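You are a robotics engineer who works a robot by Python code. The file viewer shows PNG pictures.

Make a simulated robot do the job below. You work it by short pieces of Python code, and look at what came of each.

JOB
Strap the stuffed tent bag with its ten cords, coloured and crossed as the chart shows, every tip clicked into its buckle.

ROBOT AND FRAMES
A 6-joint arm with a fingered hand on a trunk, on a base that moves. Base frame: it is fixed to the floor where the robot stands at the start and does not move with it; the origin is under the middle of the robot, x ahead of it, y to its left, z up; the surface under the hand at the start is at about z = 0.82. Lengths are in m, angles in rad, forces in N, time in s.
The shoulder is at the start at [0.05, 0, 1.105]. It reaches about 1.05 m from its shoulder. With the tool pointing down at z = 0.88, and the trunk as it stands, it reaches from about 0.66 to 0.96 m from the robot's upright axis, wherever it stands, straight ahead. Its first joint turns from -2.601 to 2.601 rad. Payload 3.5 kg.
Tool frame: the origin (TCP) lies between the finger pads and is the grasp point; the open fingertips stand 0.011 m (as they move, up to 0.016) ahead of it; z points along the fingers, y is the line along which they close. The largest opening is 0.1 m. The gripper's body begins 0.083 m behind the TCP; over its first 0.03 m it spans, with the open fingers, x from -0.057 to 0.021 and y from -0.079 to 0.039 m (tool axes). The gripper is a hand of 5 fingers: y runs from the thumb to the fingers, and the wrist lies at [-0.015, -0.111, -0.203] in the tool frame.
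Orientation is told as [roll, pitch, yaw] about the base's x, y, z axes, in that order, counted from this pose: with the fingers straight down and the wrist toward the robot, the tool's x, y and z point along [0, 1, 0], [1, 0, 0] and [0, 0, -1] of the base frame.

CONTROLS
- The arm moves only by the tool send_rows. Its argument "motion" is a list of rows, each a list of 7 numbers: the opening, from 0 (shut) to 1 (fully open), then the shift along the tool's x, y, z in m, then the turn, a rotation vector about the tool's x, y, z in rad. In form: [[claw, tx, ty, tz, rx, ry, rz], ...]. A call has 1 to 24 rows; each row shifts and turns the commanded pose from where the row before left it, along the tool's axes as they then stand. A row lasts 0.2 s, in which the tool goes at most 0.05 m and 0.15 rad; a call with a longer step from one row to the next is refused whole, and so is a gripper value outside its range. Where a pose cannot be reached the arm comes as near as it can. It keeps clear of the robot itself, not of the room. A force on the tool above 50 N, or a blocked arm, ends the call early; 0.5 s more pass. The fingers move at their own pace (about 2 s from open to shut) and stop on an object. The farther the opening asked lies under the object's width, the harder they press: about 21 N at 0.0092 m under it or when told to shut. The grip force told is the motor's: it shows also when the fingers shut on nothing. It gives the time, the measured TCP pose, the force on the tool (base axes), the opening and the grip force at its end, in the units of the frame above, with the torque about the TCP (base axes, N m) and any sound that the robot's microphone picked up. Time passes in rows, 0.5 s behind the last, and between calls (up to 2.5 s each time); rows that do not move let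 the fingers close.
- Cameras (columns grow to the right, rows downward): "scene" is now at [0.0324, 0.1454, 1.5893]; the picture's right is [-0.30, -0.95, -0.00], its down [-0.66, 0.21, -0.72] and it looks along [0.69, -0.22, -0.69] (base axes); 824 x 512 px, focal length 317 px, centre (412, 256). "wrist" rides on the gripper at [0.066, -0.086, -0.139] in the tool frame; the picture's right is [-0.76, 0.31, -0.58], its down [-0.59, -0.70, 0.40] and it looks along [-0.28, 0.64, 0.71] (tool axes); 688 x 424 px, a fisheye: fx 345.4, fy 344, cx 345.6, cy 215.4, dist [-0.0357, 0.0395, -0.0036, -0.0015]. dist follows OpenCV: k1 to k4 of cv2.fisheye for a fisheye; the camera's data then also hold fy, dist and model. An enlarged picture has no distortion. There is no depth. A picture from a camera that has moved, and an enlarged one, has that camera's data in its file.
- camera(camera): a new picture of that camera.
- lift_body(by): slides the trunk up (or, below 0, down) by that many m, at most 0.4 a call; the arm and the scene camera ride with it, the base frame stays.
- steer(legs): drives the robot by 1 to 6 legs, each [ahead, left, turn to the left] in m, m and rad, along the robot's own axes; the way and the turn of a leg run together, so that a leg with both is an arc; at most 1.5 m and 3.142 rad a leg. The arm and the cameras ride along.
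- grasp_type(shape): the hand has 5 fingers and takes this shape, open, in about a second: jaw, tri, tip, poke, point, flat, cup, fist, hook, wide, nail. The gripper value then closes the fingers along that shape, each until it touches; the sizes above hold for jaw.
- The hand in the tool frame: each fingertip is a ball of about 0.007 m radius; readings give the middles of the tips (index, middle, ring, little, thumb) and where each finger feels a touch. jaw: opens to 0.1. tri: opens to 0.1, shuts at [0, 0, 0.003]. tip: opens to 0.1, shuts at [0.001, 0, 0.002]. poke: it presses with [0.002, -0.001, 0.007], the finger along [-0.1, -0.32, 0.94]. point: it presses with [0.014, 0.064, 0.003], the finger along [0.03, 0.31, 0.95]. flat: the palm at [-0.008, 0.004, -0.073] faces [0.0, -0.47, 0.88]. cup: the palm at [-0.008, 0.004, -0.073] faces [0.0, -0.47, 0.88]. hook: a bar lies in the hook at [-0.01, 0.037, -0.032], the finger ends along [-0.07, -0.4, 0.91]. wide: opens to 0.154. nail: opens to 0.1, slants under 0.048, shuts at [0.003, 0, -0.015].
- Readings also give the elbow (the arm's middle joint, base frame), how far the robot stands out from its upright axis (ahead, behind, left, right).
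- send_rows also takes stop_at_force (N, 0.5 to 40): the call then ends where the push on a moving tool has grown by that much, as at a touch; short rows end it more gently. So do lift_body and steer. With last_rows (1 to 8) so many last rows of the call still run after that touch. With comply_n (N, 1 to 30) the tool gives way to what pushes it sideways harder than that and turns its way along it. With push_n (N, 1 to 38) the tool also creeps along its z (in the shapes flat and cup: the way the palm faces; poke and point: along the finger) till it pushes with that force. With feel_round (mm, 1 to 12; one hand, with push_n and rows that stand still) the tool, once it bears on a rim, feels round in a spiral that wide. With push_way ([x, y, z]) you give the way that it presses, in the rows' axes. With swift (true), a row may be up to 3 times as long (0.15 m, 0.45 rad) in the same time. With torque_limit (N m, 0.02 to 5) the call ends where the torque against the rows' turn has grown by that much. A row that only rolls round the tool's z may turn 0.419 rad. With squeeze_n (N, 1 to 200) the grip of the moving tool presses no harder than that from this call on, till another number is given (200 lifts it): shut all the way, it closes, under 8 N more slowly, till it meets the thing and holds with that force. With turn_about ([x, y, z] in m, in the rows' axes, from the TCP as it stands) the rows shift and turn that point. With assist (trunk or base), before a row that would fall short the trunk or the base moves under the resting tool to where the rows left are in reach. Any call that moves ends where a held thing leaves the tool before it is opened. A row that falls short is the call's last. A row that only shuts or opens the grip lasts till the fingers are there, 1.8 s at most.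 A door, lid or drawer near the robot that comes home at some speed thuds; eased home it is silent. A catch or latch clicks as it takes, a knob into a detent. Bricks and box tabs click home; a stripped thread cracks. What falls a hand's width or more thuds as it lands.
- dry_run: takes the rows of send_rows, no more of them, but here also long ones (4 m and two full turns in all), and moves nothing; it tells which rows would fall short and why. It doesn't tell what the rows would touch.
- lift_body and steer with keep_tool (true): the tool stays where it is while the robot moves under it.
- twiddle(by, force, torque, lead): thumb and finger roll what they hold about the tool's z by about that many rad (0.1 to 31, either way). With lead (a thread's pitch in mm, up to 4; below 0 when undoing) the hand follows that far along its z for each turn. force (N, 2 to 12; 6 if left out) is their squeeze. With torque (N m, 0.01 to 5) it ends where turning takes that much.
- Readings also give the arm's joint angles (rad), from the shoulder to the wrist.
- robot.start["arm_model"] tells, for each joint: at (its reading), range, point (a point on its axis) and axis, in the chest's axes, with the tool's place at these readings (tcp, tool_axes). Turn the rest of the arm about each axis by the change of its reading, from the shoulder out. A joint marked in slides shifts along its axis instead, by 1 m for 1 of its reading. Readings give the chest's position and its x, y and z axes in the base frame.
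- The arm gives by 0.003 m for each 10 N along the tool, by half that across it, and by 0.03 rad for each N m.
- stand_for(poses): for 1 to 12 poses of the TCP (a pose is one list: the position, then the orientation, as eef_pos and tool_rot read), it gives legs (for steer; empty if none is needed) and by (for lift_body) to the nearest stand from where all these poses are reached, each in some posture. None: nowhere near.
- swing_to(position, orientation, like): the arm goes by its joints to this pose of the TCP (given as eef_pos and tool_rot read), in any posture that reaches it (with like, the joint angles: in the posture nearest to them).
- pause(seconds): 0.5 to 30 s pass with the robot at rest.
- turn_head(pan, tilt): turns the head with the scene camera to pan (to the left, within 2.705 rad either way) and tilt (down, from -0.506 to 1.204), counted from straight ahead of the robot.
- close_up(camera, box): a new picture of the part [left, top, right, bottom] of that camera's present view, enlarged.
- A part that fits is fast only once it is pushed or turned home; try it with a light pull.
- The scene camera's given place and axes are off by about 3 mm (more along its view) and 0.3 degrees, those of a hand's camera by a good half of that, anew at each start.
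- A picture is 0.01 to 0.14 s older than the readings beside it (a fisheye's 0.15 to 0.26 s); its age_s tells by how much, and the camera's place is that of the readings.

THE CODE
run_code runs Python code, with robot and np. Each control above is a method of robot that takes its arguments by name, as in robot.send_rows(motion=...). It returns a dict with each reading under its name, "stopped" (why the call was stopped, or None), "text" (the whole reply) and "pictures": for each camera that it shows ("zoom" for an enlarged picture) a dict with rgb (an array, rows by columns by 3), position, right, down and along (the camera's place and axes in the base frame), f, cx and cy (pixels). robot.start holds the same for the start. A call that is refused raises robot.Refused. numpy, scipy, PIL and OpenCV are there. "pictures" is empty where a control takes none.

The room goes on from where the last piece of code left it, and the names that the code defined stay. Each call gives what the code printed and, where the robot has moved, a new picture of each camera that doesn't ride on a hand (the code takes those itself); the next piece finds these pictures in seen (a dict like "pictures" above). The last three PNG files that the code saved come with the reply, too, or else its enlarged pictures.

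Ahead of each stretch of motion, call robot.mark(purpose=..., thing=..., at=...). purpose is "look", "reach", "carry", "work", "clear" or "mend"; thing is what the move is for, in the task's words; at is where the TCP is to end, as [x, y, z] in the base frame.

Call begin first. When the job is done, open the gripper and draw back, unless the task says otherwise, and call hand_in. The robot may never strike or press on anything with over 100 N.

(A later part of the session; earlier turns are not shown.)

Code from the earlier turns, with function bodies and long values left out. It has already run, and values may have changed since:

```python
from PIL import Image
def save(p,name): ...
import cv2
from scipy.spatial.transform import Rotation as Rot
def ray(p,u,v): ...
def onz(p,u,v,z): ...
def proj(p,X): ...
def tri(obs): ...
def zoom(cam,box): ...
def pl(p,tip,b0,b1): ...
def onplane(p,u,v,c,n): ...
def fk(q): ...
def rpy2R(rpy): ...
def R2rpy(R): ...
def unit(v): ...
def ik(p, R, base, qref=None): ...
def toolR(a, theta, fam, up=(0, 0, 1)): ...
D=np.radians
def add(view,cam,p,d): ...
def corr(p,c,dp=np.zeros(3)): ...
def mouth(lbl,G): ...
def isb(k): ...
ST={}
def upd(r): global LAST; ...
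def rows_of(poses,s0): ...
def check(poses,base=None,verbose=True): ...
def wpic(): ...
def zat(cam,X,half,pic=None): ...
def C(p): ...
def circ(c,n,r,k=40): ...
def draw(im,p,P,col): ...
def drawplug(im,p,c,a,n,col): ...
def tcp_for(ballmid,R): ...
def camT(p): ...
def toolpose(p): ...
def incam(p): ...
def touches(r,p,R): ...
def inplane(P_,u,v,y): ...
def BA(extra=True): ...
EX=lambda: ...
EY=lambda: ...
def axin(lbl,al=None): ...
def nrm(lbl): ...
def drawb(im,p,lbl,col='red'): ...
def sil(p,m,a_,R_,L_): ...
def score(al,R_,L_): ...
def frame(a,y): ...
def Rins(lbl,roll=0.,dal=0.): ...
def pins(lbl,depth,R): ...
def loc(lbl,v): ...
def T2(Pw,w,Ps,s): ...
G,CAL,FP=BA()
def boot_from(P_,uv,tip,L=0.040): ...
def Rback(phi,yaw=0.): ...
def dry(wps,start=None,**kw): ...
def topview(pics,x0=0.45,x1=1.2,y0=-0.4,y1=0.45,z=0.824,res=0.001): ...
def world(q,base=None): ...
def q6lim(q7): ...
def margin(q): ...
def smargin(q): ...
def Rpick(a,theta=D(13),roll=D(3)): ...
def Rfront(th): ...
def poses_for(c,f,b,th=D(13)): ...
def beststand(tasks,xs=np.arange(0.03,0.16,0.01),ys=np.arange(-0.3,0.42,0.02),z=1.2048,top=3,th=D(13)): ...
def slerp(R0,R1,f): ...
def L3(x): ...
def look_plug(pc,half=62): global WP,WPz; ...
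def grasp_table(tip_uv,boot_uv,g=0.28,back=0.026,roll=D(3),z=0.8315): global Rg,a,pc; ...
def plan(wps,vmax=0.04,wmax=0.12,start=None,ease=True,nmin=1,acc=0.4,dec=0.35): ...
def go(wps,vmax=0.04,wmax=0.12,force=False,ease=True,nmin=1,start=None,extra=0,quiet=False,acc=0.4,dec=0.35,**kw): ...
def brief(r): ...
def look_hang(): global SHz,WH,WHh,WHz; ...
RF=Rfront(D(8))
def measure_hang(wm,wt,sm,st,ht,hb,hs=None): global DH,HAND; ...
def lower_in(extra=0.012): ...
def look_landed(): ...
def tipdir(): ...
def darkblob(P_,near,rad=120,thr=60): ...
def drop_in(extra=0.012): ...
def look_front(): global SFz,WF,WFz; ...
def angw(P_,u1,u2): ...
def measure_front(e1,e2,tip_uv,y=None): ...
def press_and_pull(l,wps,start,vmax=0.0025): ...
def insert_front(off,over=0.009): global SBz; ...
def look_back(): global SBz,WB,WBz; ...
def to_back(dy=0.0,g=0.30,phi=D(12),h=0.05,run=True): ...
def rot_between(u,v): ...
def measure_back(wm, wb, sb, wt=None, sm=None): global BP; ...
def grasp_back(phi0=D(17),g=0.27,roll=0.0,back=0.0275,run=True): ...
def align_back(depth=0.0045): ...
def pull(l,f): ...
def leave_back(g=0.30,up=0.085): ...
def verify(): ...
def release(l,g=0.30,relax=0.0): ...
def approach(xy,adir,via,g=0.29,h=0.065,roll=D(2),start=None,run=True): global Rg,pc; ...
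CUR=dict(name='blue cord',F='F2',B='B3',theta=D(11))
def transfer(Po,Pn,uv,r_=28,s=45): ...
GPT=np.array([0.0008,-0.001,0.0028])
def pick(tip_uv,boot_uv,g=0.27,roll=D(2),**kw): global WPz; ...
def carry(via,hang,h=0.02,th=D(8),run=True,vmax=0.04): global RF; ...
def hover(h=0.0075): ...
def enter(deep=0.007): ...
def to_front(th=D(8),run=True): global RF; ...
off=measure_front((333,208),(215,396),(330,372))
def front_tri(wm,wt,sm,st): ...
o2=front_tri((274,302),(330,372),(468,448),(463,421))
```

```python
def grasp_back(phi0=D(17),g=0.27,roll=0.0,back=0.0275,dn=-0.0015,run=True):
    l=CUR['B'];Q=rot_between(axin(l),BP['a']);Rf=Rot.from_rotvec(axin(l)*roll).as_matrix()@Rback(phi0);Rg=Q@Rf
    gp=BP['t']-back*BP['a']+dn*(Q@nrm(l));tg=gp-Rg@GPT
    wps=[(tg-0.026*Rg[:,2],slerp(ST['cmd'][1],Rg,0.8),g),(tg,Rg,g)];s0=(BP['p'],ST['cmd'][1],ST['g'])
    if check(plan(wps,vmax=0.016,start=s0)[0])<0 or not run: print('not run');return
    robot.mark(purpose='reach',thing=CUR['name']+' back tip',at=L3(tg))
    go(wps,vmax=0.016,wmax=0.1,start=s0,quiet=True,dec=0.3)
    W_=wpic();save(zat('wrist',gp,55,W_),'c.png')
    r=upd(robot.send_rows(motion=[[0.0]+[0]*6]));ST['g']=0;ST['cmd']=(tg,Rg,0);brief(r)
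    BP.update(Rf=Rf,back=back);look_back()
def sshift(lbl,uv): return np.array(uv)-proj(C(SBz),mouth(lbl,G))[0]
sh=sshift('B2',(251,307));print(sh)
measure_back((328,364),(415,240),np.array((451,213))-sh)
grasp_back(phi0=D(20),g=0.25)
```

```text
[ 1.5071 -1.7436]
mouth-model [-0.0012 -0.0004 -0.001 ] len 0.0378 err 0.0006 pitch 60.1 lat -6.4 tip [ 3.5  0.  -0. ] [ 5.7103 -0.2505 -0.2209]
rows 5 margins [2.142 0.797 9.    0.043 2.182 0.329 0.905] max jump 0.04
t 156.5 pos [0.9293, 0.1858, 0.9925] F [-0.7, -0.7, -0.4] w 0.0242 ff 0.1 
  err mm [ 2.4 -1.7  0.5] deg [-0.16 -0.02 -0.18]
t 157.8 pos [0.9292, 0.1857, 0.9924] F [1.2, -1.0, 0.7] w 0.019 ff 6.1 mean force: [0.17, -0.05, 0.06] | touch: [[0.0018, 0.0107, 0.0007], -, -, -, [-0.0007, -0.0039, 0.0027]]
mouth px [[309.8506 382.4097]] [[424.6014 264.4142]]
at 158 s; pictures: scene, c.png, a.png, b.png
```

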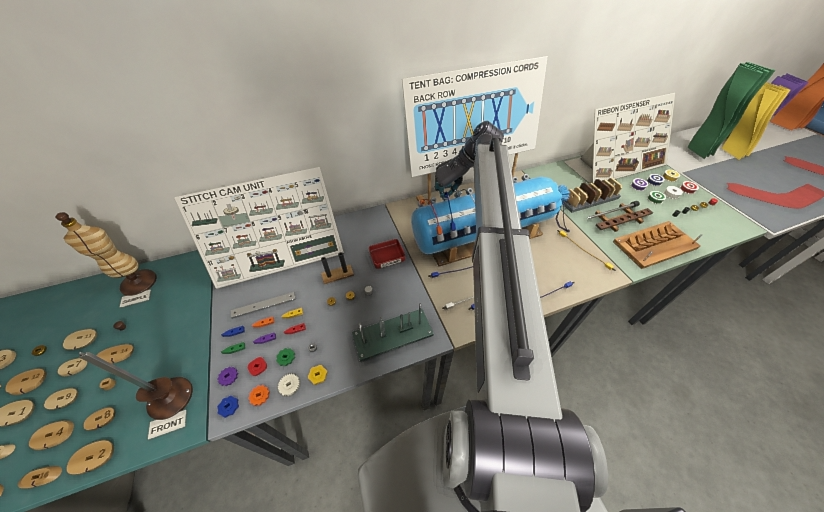

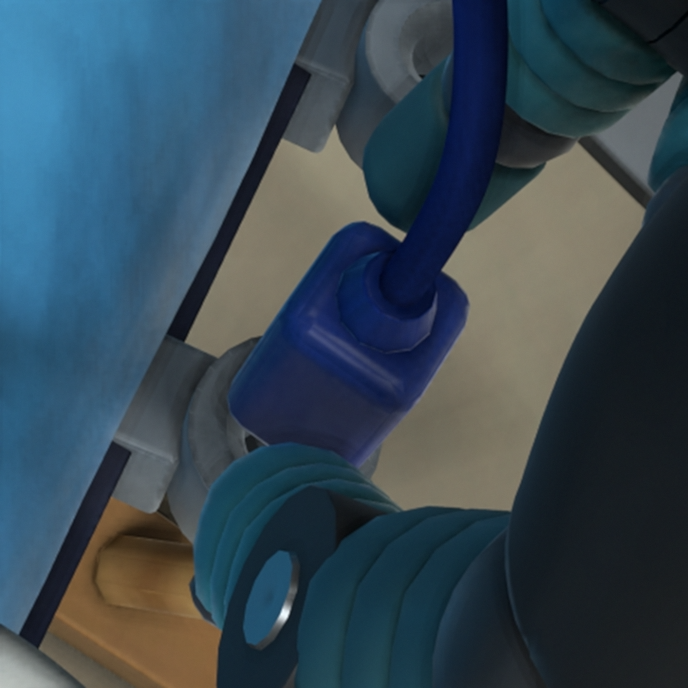

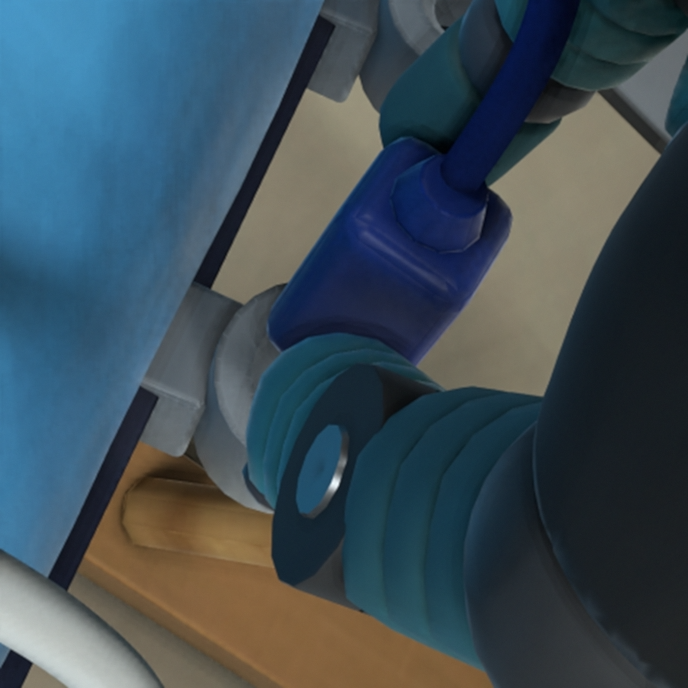

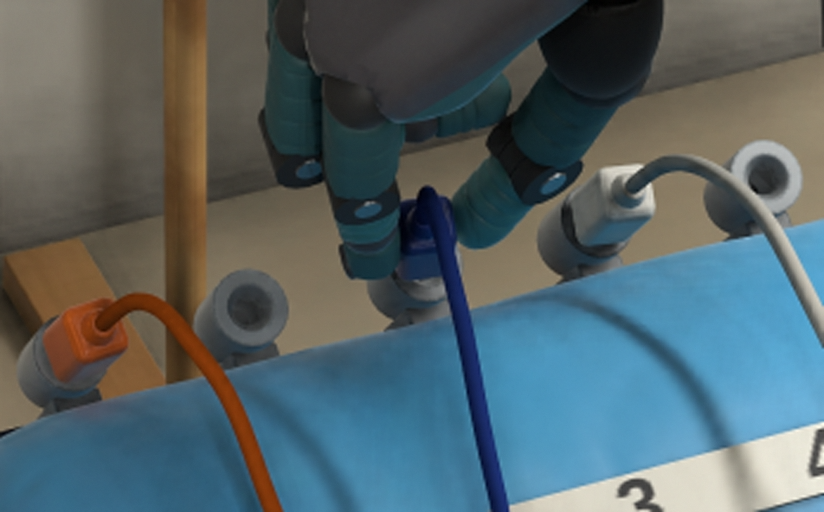

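```python
look_back()
```

```text
mouth px [[309.8506 382.4097]] [[424.6014 264.4142]]
at 158 s; pictures: a.png, b.png
```

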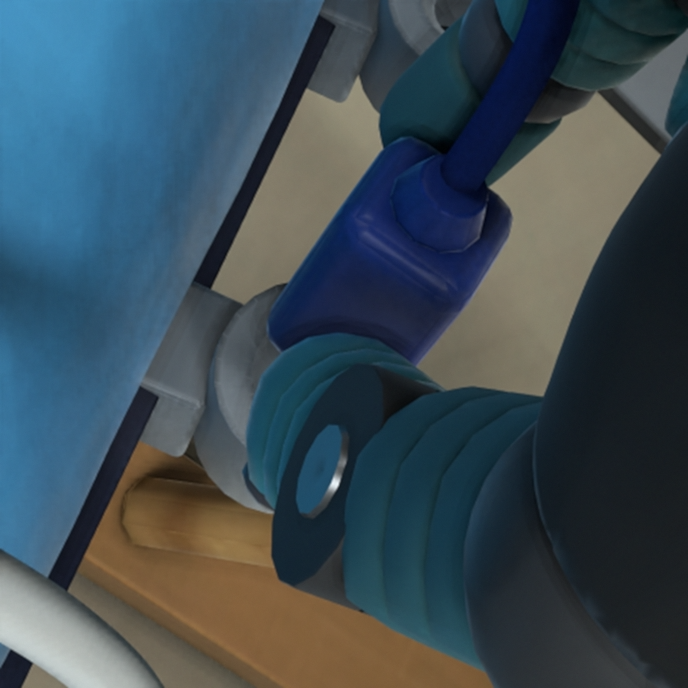

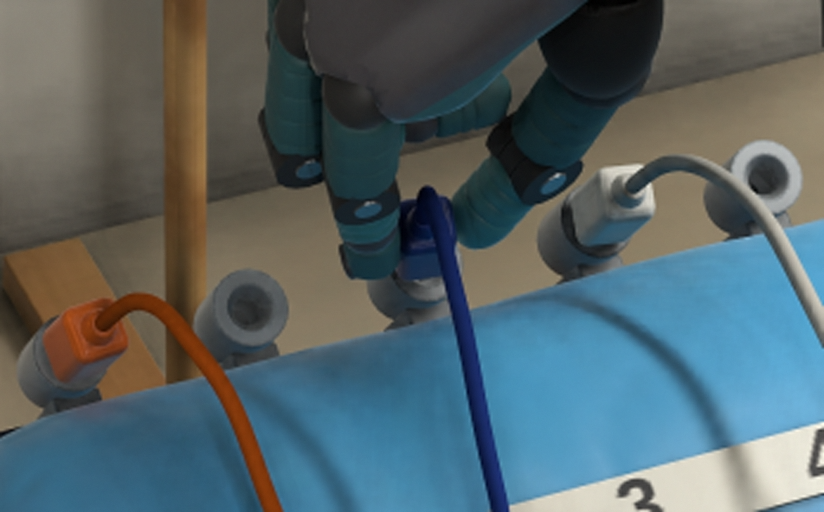

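```python
measure_back((296,379),(461,178),np.array((426,214))-sh)
def seat_back(over=0.008):
    l=CUR['B'];a_=axin(l);d0=(BP['t']-BP['m'])@a_;dep=max(d0,0.0035)
    wps,s0=align_back(depth=dep);p1,R1,_=wps[-1];p2=p1+a_*(0.012-dep+over)
    if check(plan(wps+[(p2,R1,0)],start=s0)[0])<0: print('not run');return
    robot.mark(purpose='work',thing=CUR['name']+' tip into back buckle '+l[1:],at=L3(p2-over*a_))
    ok=press_and_pull(l,wps+[(p2,R1,0)],s0);look_back();return ok
seat_back()
```

```text
mouth-model [-0.001  -0.0003 -0.0009] len 0.0397 err 0.0002 pitch 58.8 lat -15.4 tip [ 3.5  0.  -0. ] [ 3.7847 -0.0791 -0.0379]
rows 5 margins [2.099 0.846 9.    0.014 2.03  0.3   0.722] max jump 0.08
t 160.5 pos [0.9314, 0.178, 0.9846] F [-7.0, -4.3, 11.4] w 0.0095 ff 21.2 touch: [[0.0013, 0.0098, 0.0014], -, -, -, [-0.0011, -0.0034, 0.0018]] | heard: snap
  err mm [-3.7 -3.2  6.9] deg [ 0.24 -0.17  0.12]
  force (axis,y,n) [-13.5  -3.8   0.6]
t 161.8 pos [0.9303, 0.1783, 0.9863] F [3.7, -1.1, -0.1] w 0.0092 ff 21.5 mean force: [3.47, -1.57, 0.16] | touch: [[0.0012, 0.0101, 0.0025], -, -, -, [-0.0008, -0.0041, 0.0033]]
  err mm [ 2.  -2.5 -1.2] deg [-0.02 -0.04  0.08]
  pull [ 1.8 -1.8  2.8]
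mouth px [[264.3379 422.8607]] [[424.3185 264.5998]]
at 162 s; pictures: scene, a.png, b.png
```

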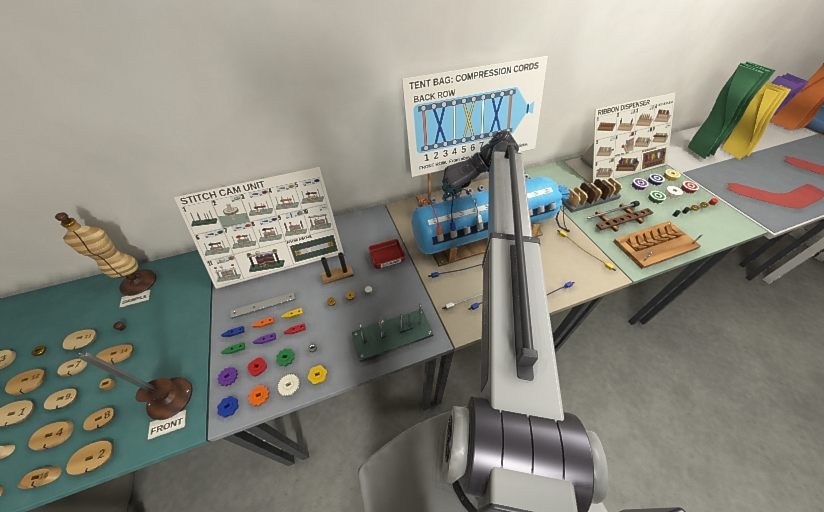

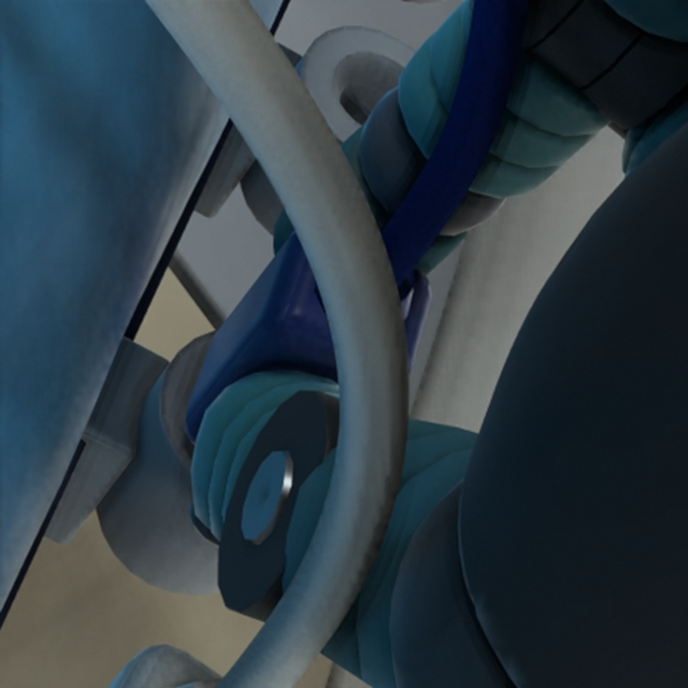

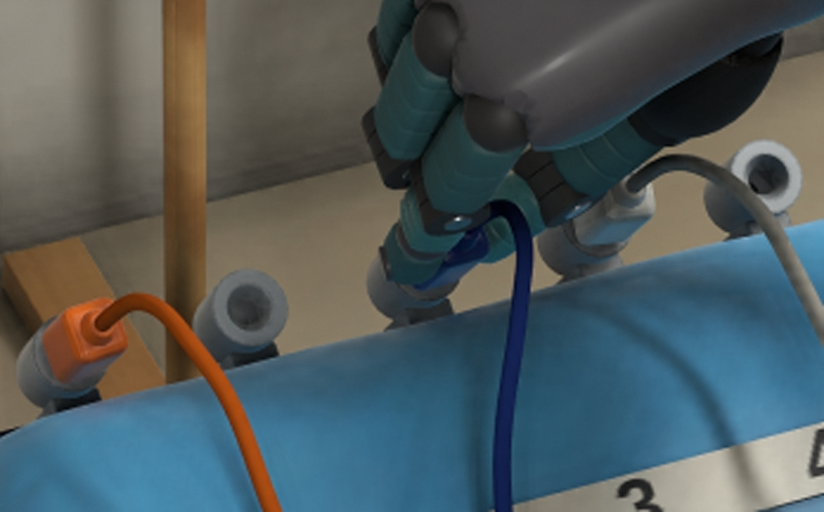

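```python
def leave_back(g=0.24,up=0.08,dy=0.002):
    l=CUR['B'];p0,R0,_=ST['cmd'];Rn=slerp(R0,BP['Rf'],0.8);p1=p0+0.002*axin(l)+dy*EY()
    robot.mark(purpose='clear',thing=CUR['name']+' tip',at=L3(p0+[-0.035,0,up]))
    go([(p0+0.002*axin(l),R0,g)],start=(p0,R0,g),ease=False,quiet=True,nmin=2)
    go([(p1-0.012*Rn[:,2],Rn,g),(p1-0.035*Rn[:,2]+[0.003,0,0],Rn,g),(p0+[-0.035,0,up],Rback(D(20)),0.27)],vmax=0.022,start=ST['cmd'],quiet=True,acc=0.3)
leave_back();verify();Image.open('c.png').save('d.png')
CUR=dict(name='blue cord',F='F3',B='B2',theta=D(13))
approach((0.547,0.073),(-0.08,1),[((0.76,0.14,1.08),0.25),((0.60,0.07,0.97),0.8)],g=0.28,h=0.06)
```

```text
Traceback (most recent call last):
  File "code85", line 7, in <module>
    leave_back();verify();Image.open('c.png').save('d.png')
    ~~~~~~~~~~^^
  File "code85", line 3, in leave_back
    l=CUR['B'];p0,R0,_=ST['cmd'];Rn=slerp(R0,BP['Rf'],0.8);p1=p0+0.002*axin(l)+dy*EY()
                                             ~~^^^^^^
KeyError: 'Rf'
at 162 s; pictures: none, as the robot has not moved
```

```python
def leave_back(g=0.24,up=0.08,dy=0.002):
    l=CUR['B'];p0,R0,_=ST['cmd'];Rn=slerp(R0,Rback(D(20)),0.8);p1=p0+0.002*axin(l)+dy*EY()
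    robot.mark(purpose='clear',thing=CUR['name']+' tip',at=L3(p0+[-0.035,0,up]))
    go([(p0+0.002*axin(l),R0,g)],start=(p0,R0,g),ease=False,quiet=True,nmin=2)
    go([(p1-0.012*Rn[:,2],Rn,g),(p1-0.035*Rn[:,2]+[0.003,0,0],Rn,g),(p0+[-0.035,0,up],Rback(D(20)),0.27)],vmax=0.022,start=ST['cmd'],quiet=True,acc=0.3)
leave_back();verify()
CUR=dict(name='blue cord',F='F3',B='B2',theta=D(13))
approach((0.547,0.073),(-0.08,1),[((0.76,0.14,1.08),0.25),((0.60,0.07,0.97),0.8)],g=0.28,h=0.06)
```

```text
t 162.7 pos [0.9297, 0.1782, 0.9866] F [0.5, 0.1, 0.1] w 0.0176 ff 0.1 touch: [-, -, -, -, [-0.0011, -0.0051, 0.0042]]
  err mm [ 0.3 -2.7  0.7] deg [ 0.11 -0.08  0.07]
t 164.7 pos [0.892, 0.1781, 1.068] F [0.3, 0.5, -0.4] w 0.0245 ff 0.2 
  err mm [-1.3 -2.7  0.5] deg [ 0.41 -0.08 -0.01]
rows 16 margins [ 1.582  0.658  9.     0.017  2.104 -0.011  0.896] max jump 0.08
not run
at 165 s; pictures: scene, c.png
```

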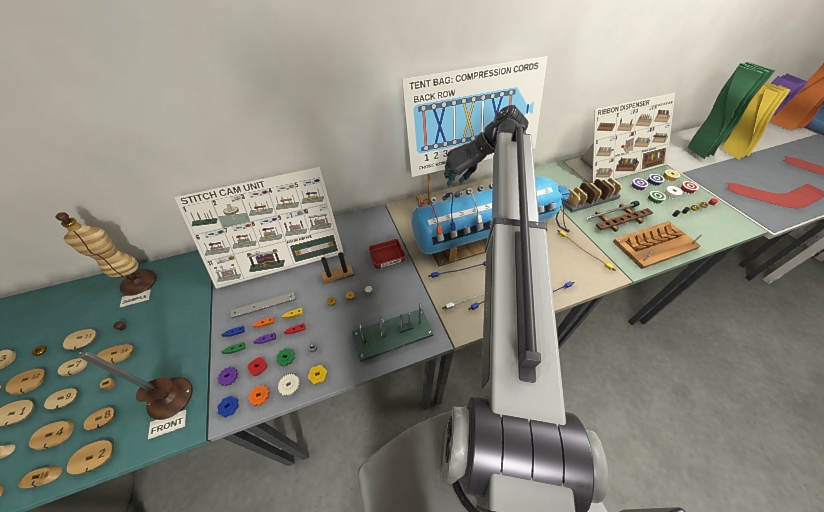

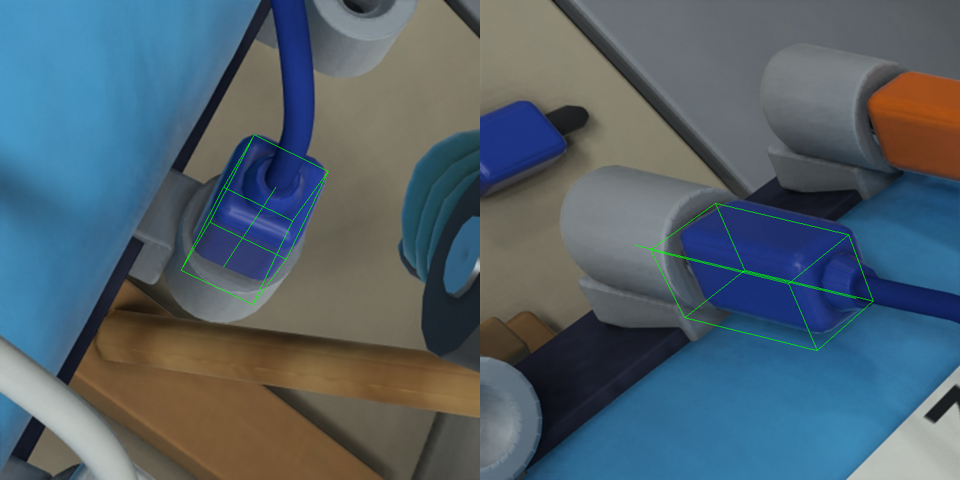

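```python
s0=(ST['cmd'][0]+[-0.0005,-0.002,0],ST['cmd'][1],ST['g'])
approach((0.547,0.073),(-0.08,1),[((0.76,0.14,1.072),0.08),((0.61,0.075,0.965),0.6)],g=0.28,h=0.06,start=s0)
```

```text
rows 18 margins [1.582 0.658 9.    0.017 2.109 0.103 0.867] max jump 0.09
t 168.8 pos [0.5499, 0.0602, 0.8836] F [0.1, -0.5, -0.1] w 0.0253 ff 0.0 
  err mm [-0.2  0.5 -0.8] deg [ 0.01 -0.05  0.01]
at 169 s; pictures: scene, a.png, b.png
```

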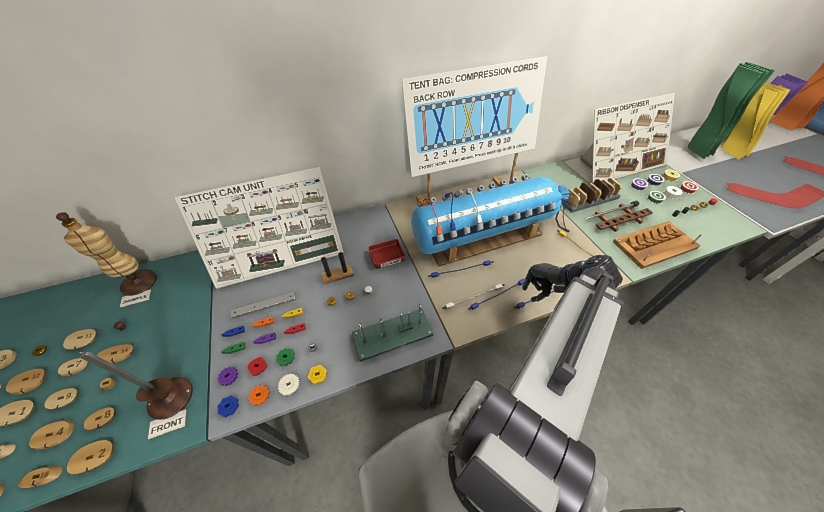

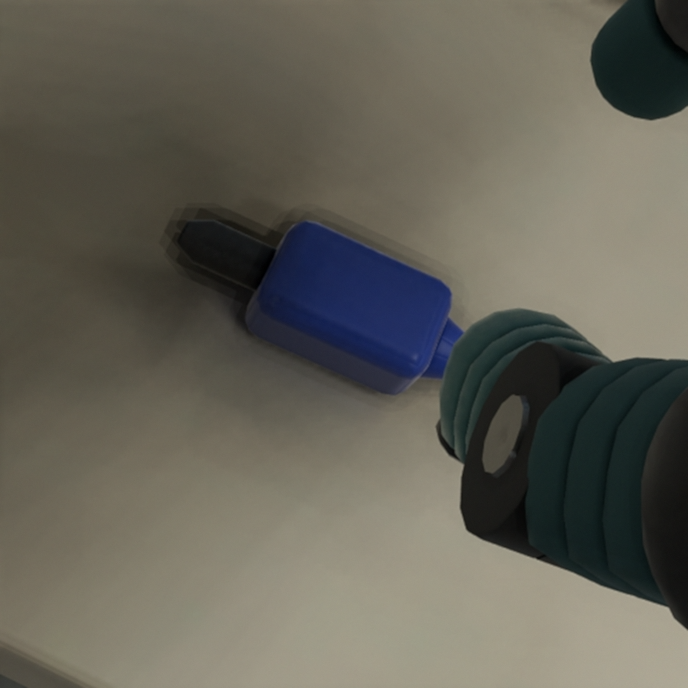

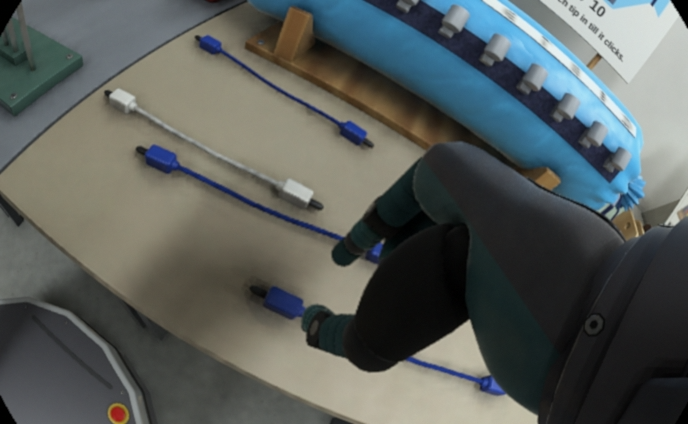

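```python
GPT=np.array([0.0008,0.002,0.0028])
if pick((183,235),(462,360)):
    carry([((0.565,0.045,0.97),0.12),((0.60,0.055,1.09),0.45),((0.715,0.15,1.20),1.0),((0.82,0.228,1.195),1.0)],(0.095,0.0,-0.134),h=0.018)
```

```text
picks (183, 235) (462, 360) [0.5498 0.0609 0.8847] [0.5498 0.0609 0.8847]
plug [0.5475 0.0749 0.826 ] [-0.1309  0.9914  0.    ] len 0.0402
t 170.2 pos [0.5477, 0.0707, 0.8317] F [1.4, -1.1, 0.6] w 0.0257 ff 0.1 
  err mm [ 1.7 -0.5  0.2] deg [ 0.22 -0.31 -0.19]
t 172.5 pos [0.5475, 0.0708, 0.8313] F [0.9, 0.5, 0.7] w 0.0106 ff 9.2 mean force: [-1.03, -0.17, 3.48] | touch: [[0.0012, 0.0082, 0.0027], -, -, -, [0.0, -0.0049, 0.0028]]
[[0.0014, 0.0138, 0.0027], [-0.0081, -0.014, -0.0385], [-0.0232, -0.0191, -0.0477], [-0.0319, -0.0168, -0.0553], [-0.0002, -0.0094, 0.0019]]
contact heights [np.float64(0.8287), np.float64(0.8287)] gap 0.0131
rows 25 margins [1.576 0.574 9.    0.017 1.849 0.029 0.583] max jump 0.09
t 178.6 pos [0.8425, 0.2294, 1.1246] F [0.4, 0.4, -0.7] w 0.0087 ff 9.3 touch: [[0.0017, 0.0084, 0.003], -, -, -, [0.0013, -0.006, 0.0026]]
  err mm [ 0.1 -0.8  1.7] deg [ 0.01 -0.15 -0.12]
[[0.0011, 0.0079, 0.0032], None, None, None, [0.0016, -0.0057, 0.0026]]
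still? 21145
mouth px [[285.4065 289.2297]] [[439.7121 304.4961]]
at 181 s; pictures: scene, a.png, b.png, c.png
```

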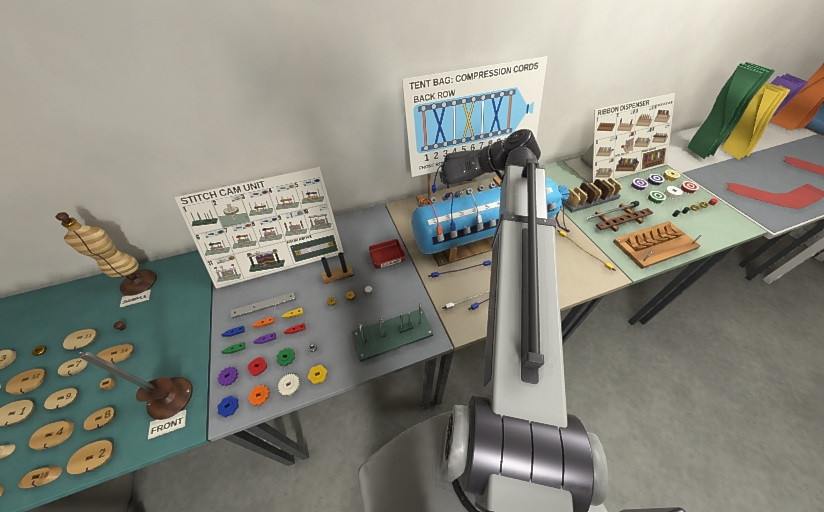

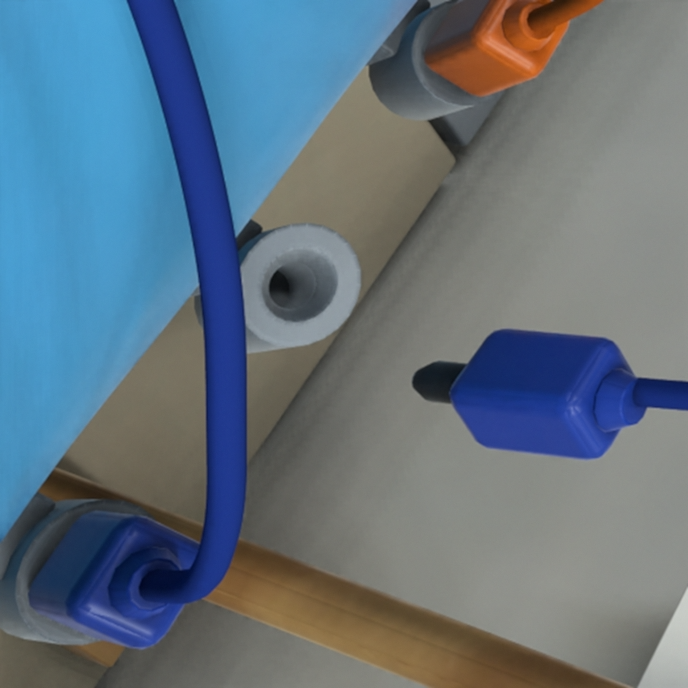

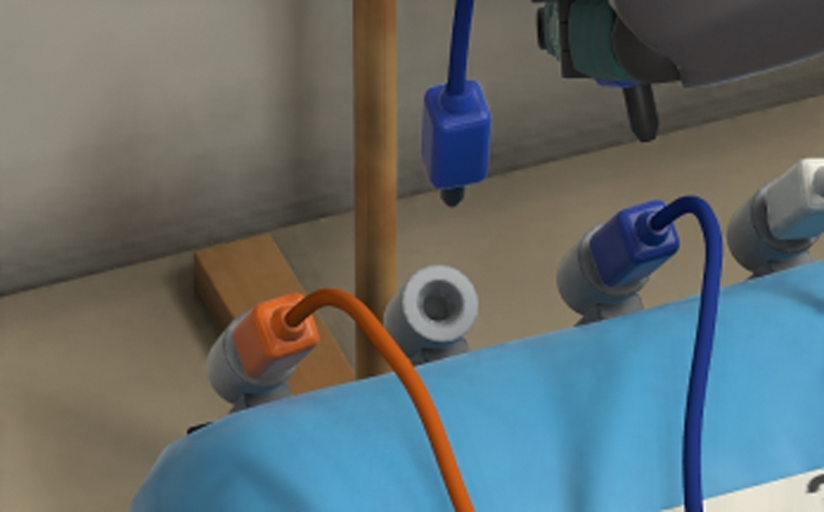

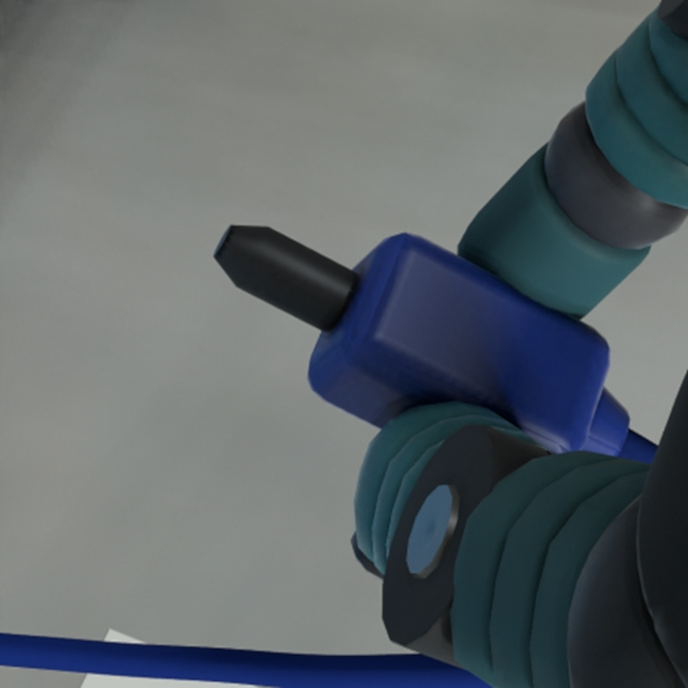

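```python
def look_hang():
    global WHz,SHz,WHh,WH
    l=CUR['B']
    for k in range(8):
        WH=wpic();p,R=toolpose(WH)
        WHz=zat('wrist',mouth(l,G)+[0,0,0.018],48,WH);SHz=zat('scene',mouth(l,G)+[0,0,0.018],18);WHh=zat('wrist',p+R@np.array([0.012,-0.002,0.008]),55,WH)
        W2_=zat('wrist',mouth(l,G)+[0,0,0.018],48,WH)
        n=(np.abs(cv2.GaussianBlur(W2_['rgb'],(7,7),0).astype(int)-cv2.GaussianBlur(WHz['rgb'],(7,7),0)).max(2)>25).sum()
        if n<150: break
    print('still?',n,'after',k)
    save(WHz,'a.png');save(SHz,'b.png');save(WHh,'c.png')
    print('mouth px',proj(C(WHz),mouth(l,G)),proj(C(SHz),mouth(l,G)))
look_hang()
```

```text
still? 0 after 0
mouth px [[285.3463 289.2688]] [[439.7121 304.4961]]
at 181 s; pictures: a.png, b.png, c.png
```

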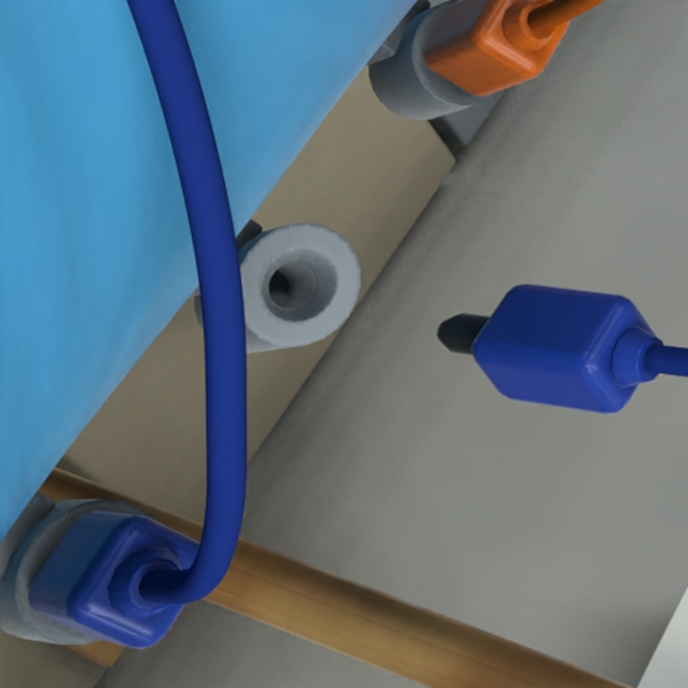

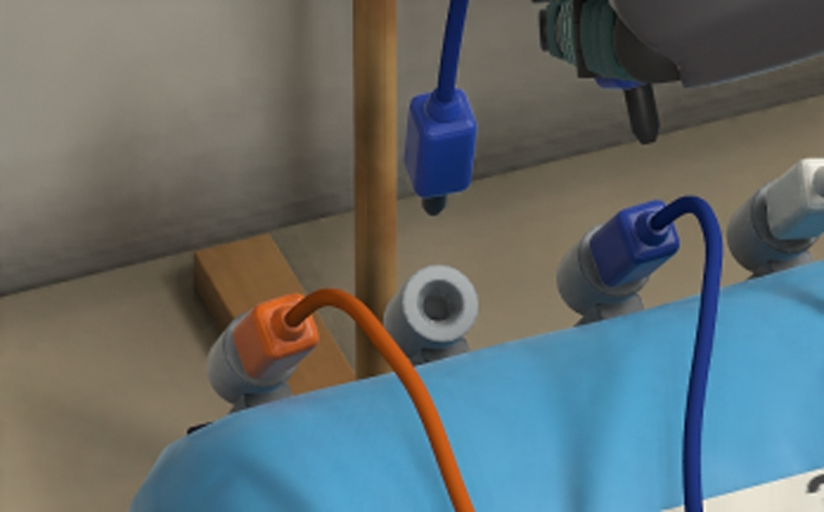

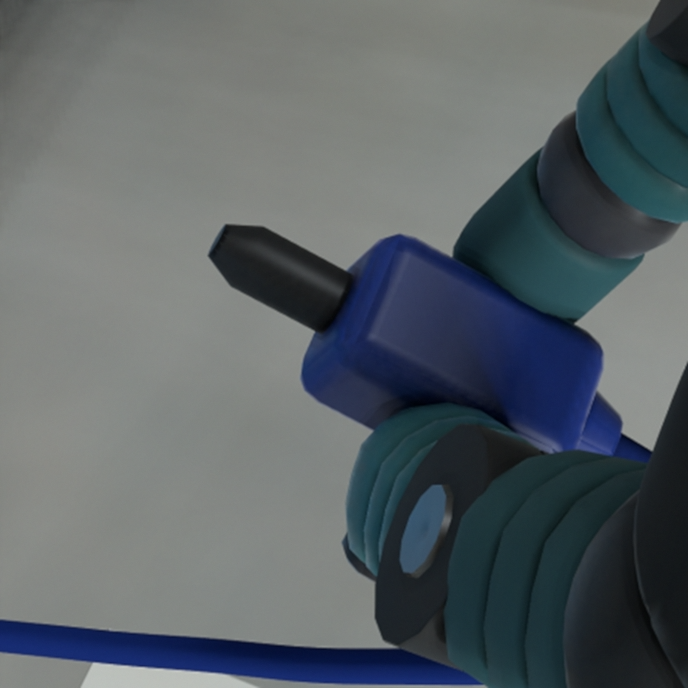

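```python
measure_hang((299,286),(441,333),(440,300),(433,210),(218,240),(335,302),(648,139))
hover()
```

```text
mouth-model [-0.0014  0.0006  0.0028] err 0.0001 0.0002 move [-0.0049 -0.0013 -0.0237] hang [ 0.0995 -0.0007 -0.1304]
held y 0.0011000000000000003 [0.0252 0.0011 0.0116] [0.9741 0.     0.2263] 0.011687883599115514
held tri [ 0.0264 -0.001   0.0078] 0.00021770470346818896
t 182.8 pos [0.8349, 0.2282, 1.1083] F [-0.2, 0.1, 0.4] w 0.007 ff 9.2 touch: [[0.0013, 0.0075, 0.0023], -, -, -, [0.0012, -0.0069, 0.002]]
  err mm [-1.9 -2.7 -0.5] deg [ 0.07 -0.26 -0.07]
still? 0 after 1
mouth px [[275.7653 286.713 ]] [[439.7121 304.4961]]
at 184 s; pictures: scene, a.png, b.png, c.png
```

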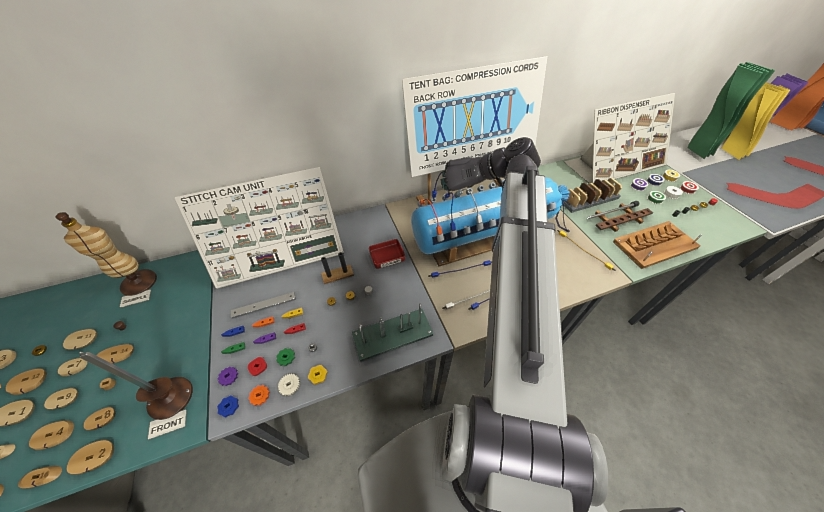

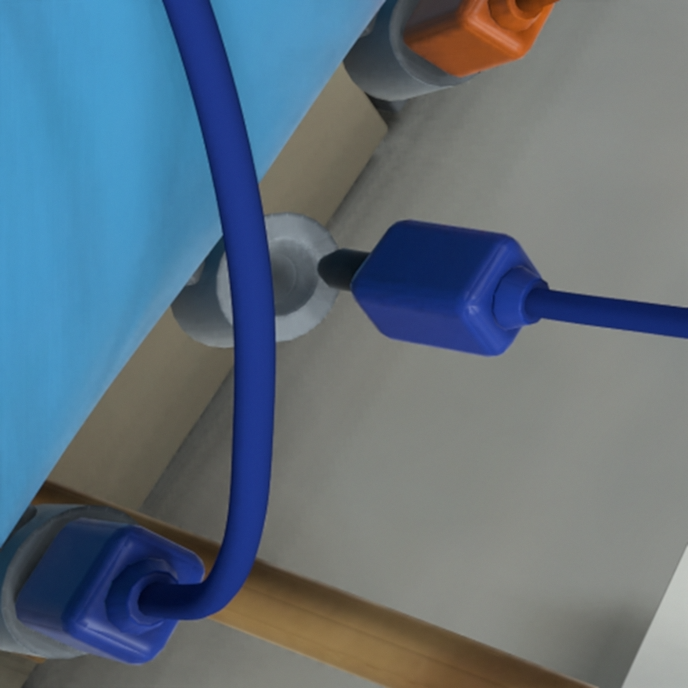

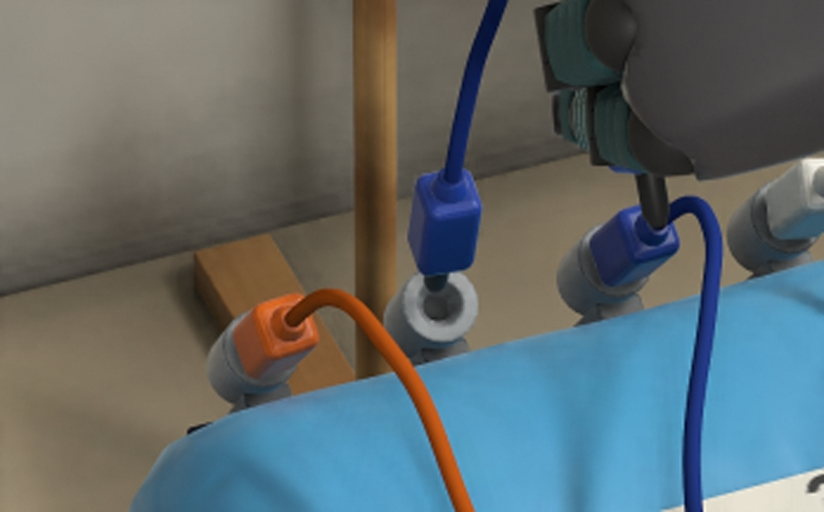

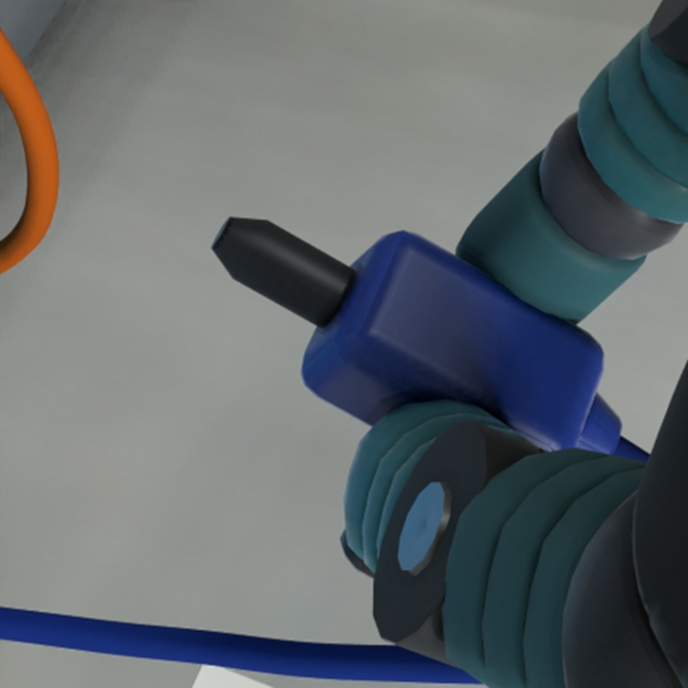

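```python
measure_hang((278,278),(322,268),(440,300),(435,287),(221,233),(336,297),(657,224))
enter();look_landed()
```

```text
mouth-model [-0.0014  0.0005  0.0015] err 0.0009 0.0005 move [ 0.0024 -0.0025 -0.0069] hang [ 0.101   0.0031 -0.1302]
held y 0.0002999999999999999 [0.0259 0.0003 0.0089] [0.9825 0.     0.1862] 0.011486243095422108
held tri [0.0254 0.0006 0.0095] 0.0003654638907358618
t 185.7 pos [0.8432, 0.2257, 1.0929] F [-0.9, -0.6, 0.5] w 0.0073 ff 9.9 touch: [[0.0011, 0.0071, 0.0032], -, -, -, [0.001, -0.0071, 0.0027]]
  err mm [ 2.3 -1.7 -1.3] deg [ 0.07 -0.26 -0.07]
at 186 s; pictures: scene, a.png, b.png
```

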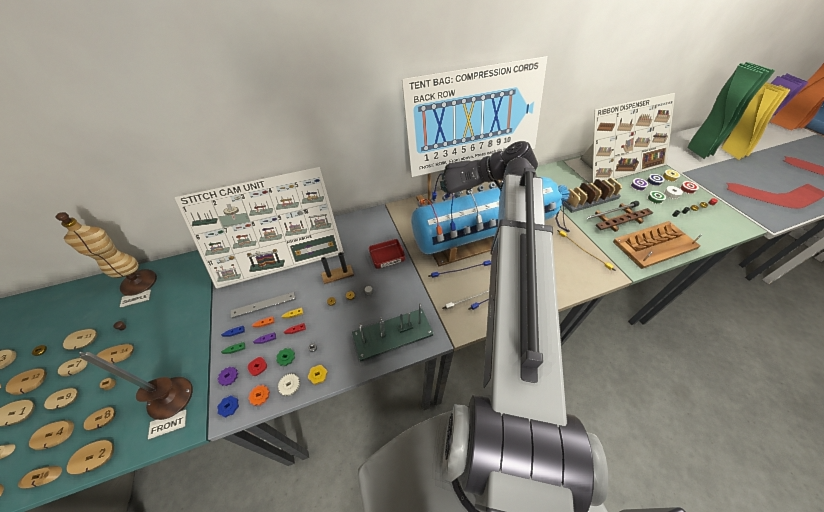

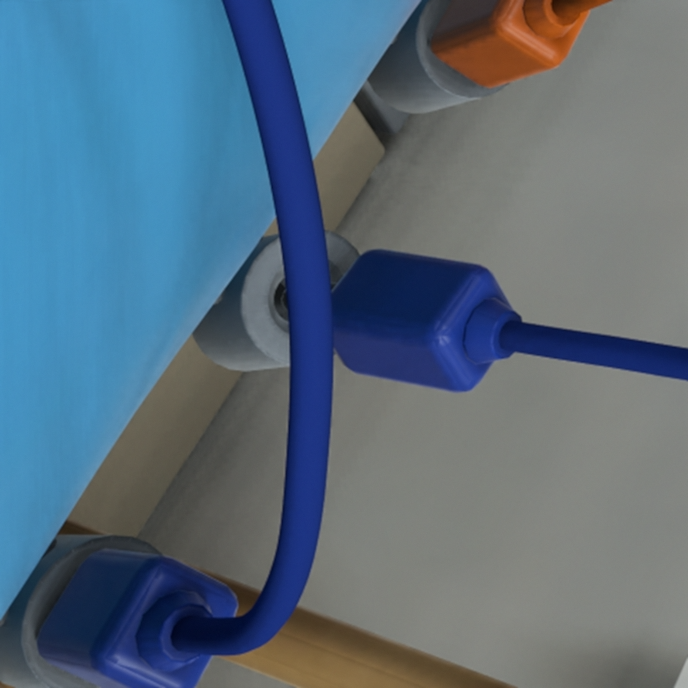

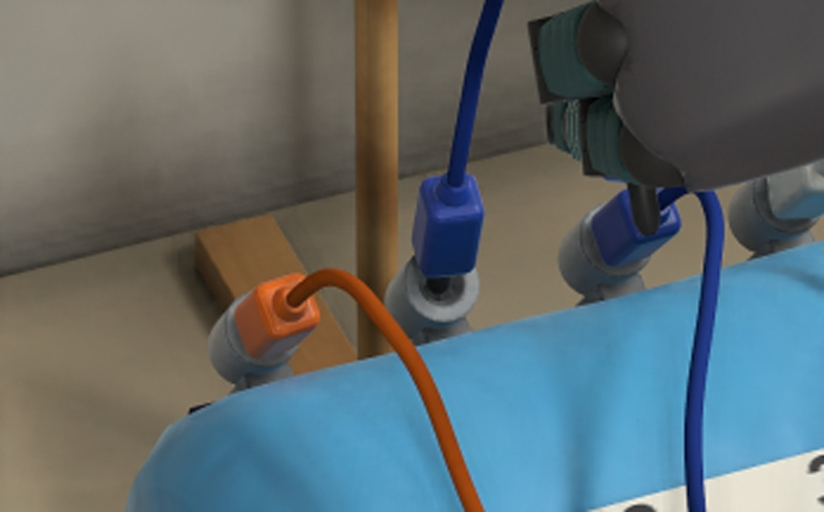

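```python
def to_front(th=D(8),run=True,mid=False):
    global RF
    l=CUR['F'];p0,R0,_=ST['cmd']
    RF=Rfront(th);pre=pins(l,-0.007,RF)+0.0015*nrm(l);q=pre-0.028*axin(l)+[0,0,0.01]
    wps=[(p0+[-0.001,0,-0.016],R0,0),(q,RF,0),(pre,RF,0)]
    if mid: wps.insert(1,(np.array([0.55*p0[0]+0.45*q[0],0.35*p0[1]+0.65*q[1],1.062]),slerp(R0,RF,0.5),0))
    if check(plan(wps,vmax=0.013,start=ST['cmd'])[0])<0 or not run: print('not run');return
    robot.mark(purpose='carry',thing=CUR['name'],at=L3(pre))
    r=go(wps,vmax=0.013,start=ST['cmd'],quiet=True,acc=0.25)
    look_front()
to_front(th=D(10),mid=True)
```

```text
rows 12 margins [1.965 0.781 9.    0.118 1.883 0.529 0.385] max jump 0.02
t 188.8 pos [0.803, 0.1751, 1.0016] F [0.4, 0.1, -0.1] w 0.0073 ff 9.3 touch: [[0.0011, 0.0067, 0.0027], -, -, -, [0.0008, -0.0062, 0.0031]]
  err mm [ 3.   0.2 -0.5] deg [ 0.08 -0.37  0.11]
model mouth px [[255.4533 298.618 ]] [[600.752  412.5244]] tip px [[348.424  343.0435]] [[592.9344 386.4397]]
at 189 s; pictures: scene, a.png, b.png
```

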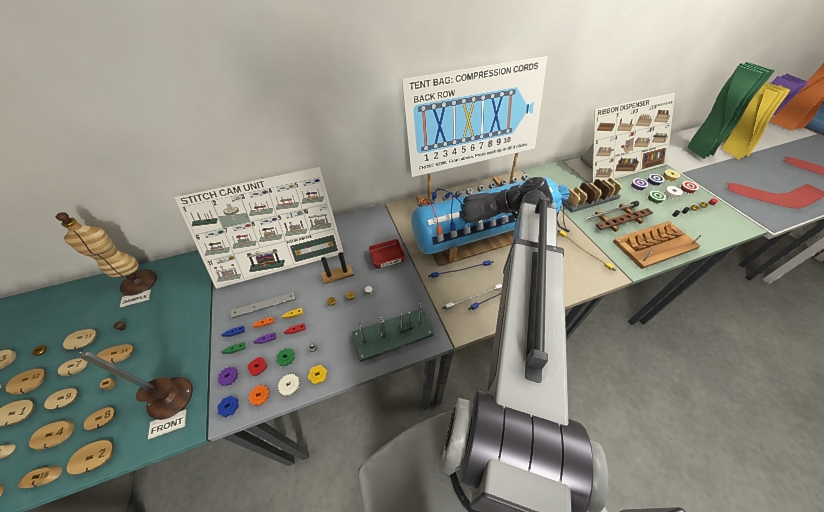

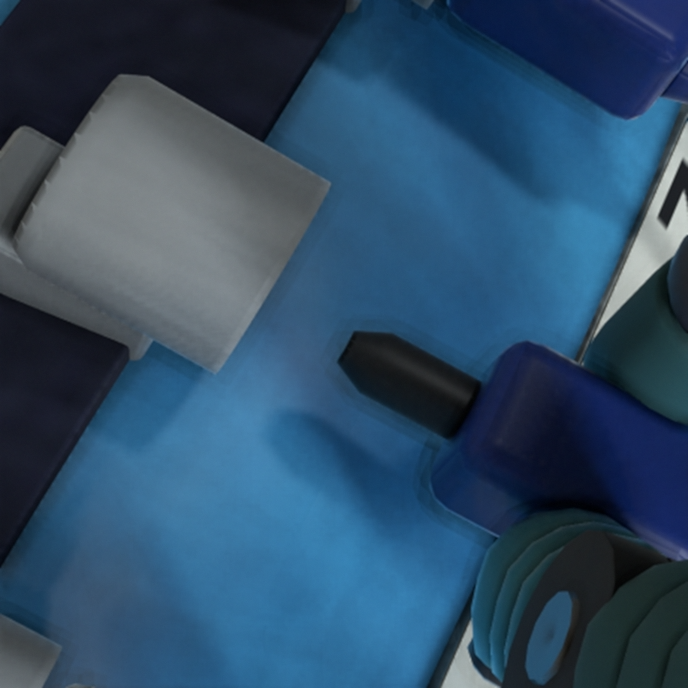

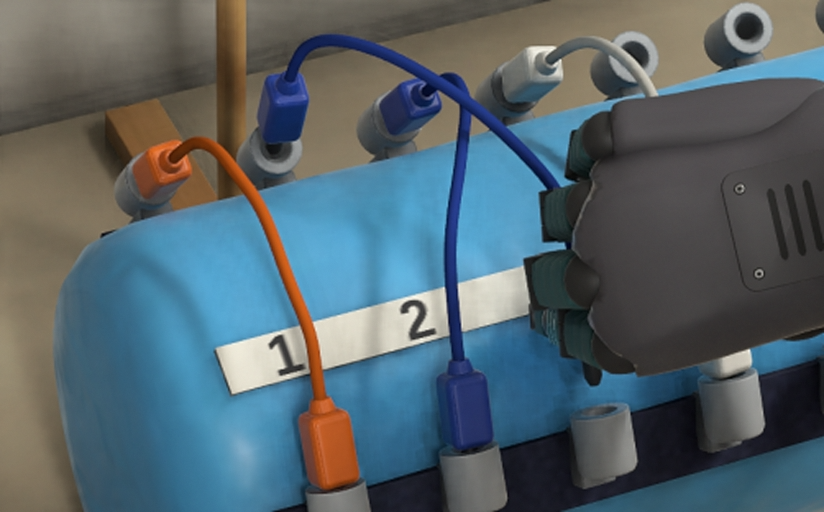

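```python
off=measure_front((330,184),(217,372),(347,347))
o2=front_tri((273.5,278),(347,347),(599,411),(593,382))
insert_front(0.5*(off+o2))
```

```text
in hand [0.0255 0.0006 0.0102] depth diff mm 1.7 tip-mouth mm [-8.5391 -1.2188 -2.1114]
tri tip-mouth [-8.7392 -0.7718 -2.8545] 0.00037558445208907103 0.0006121927820455181
t 191.9 pos [0.7834, 0.1762, 0.9841] F [5.0, 3.4, 14.7] w 0.0024 ff 20.7 touch: [[0.0015, 0.0075, 0.0032], -, -, -, [-0.006, -0.0062, 0.0021]]
  err mm [-0.   0.4  4.4] deg [ 0.28 -0.71  0.05]
  force (axis,y,n) [-15.    3.1   4.2]
NO CLICK
back mouth px [[438.9342 311.5401]]
at 192 s; pictures: scene, a.png, b.png
```

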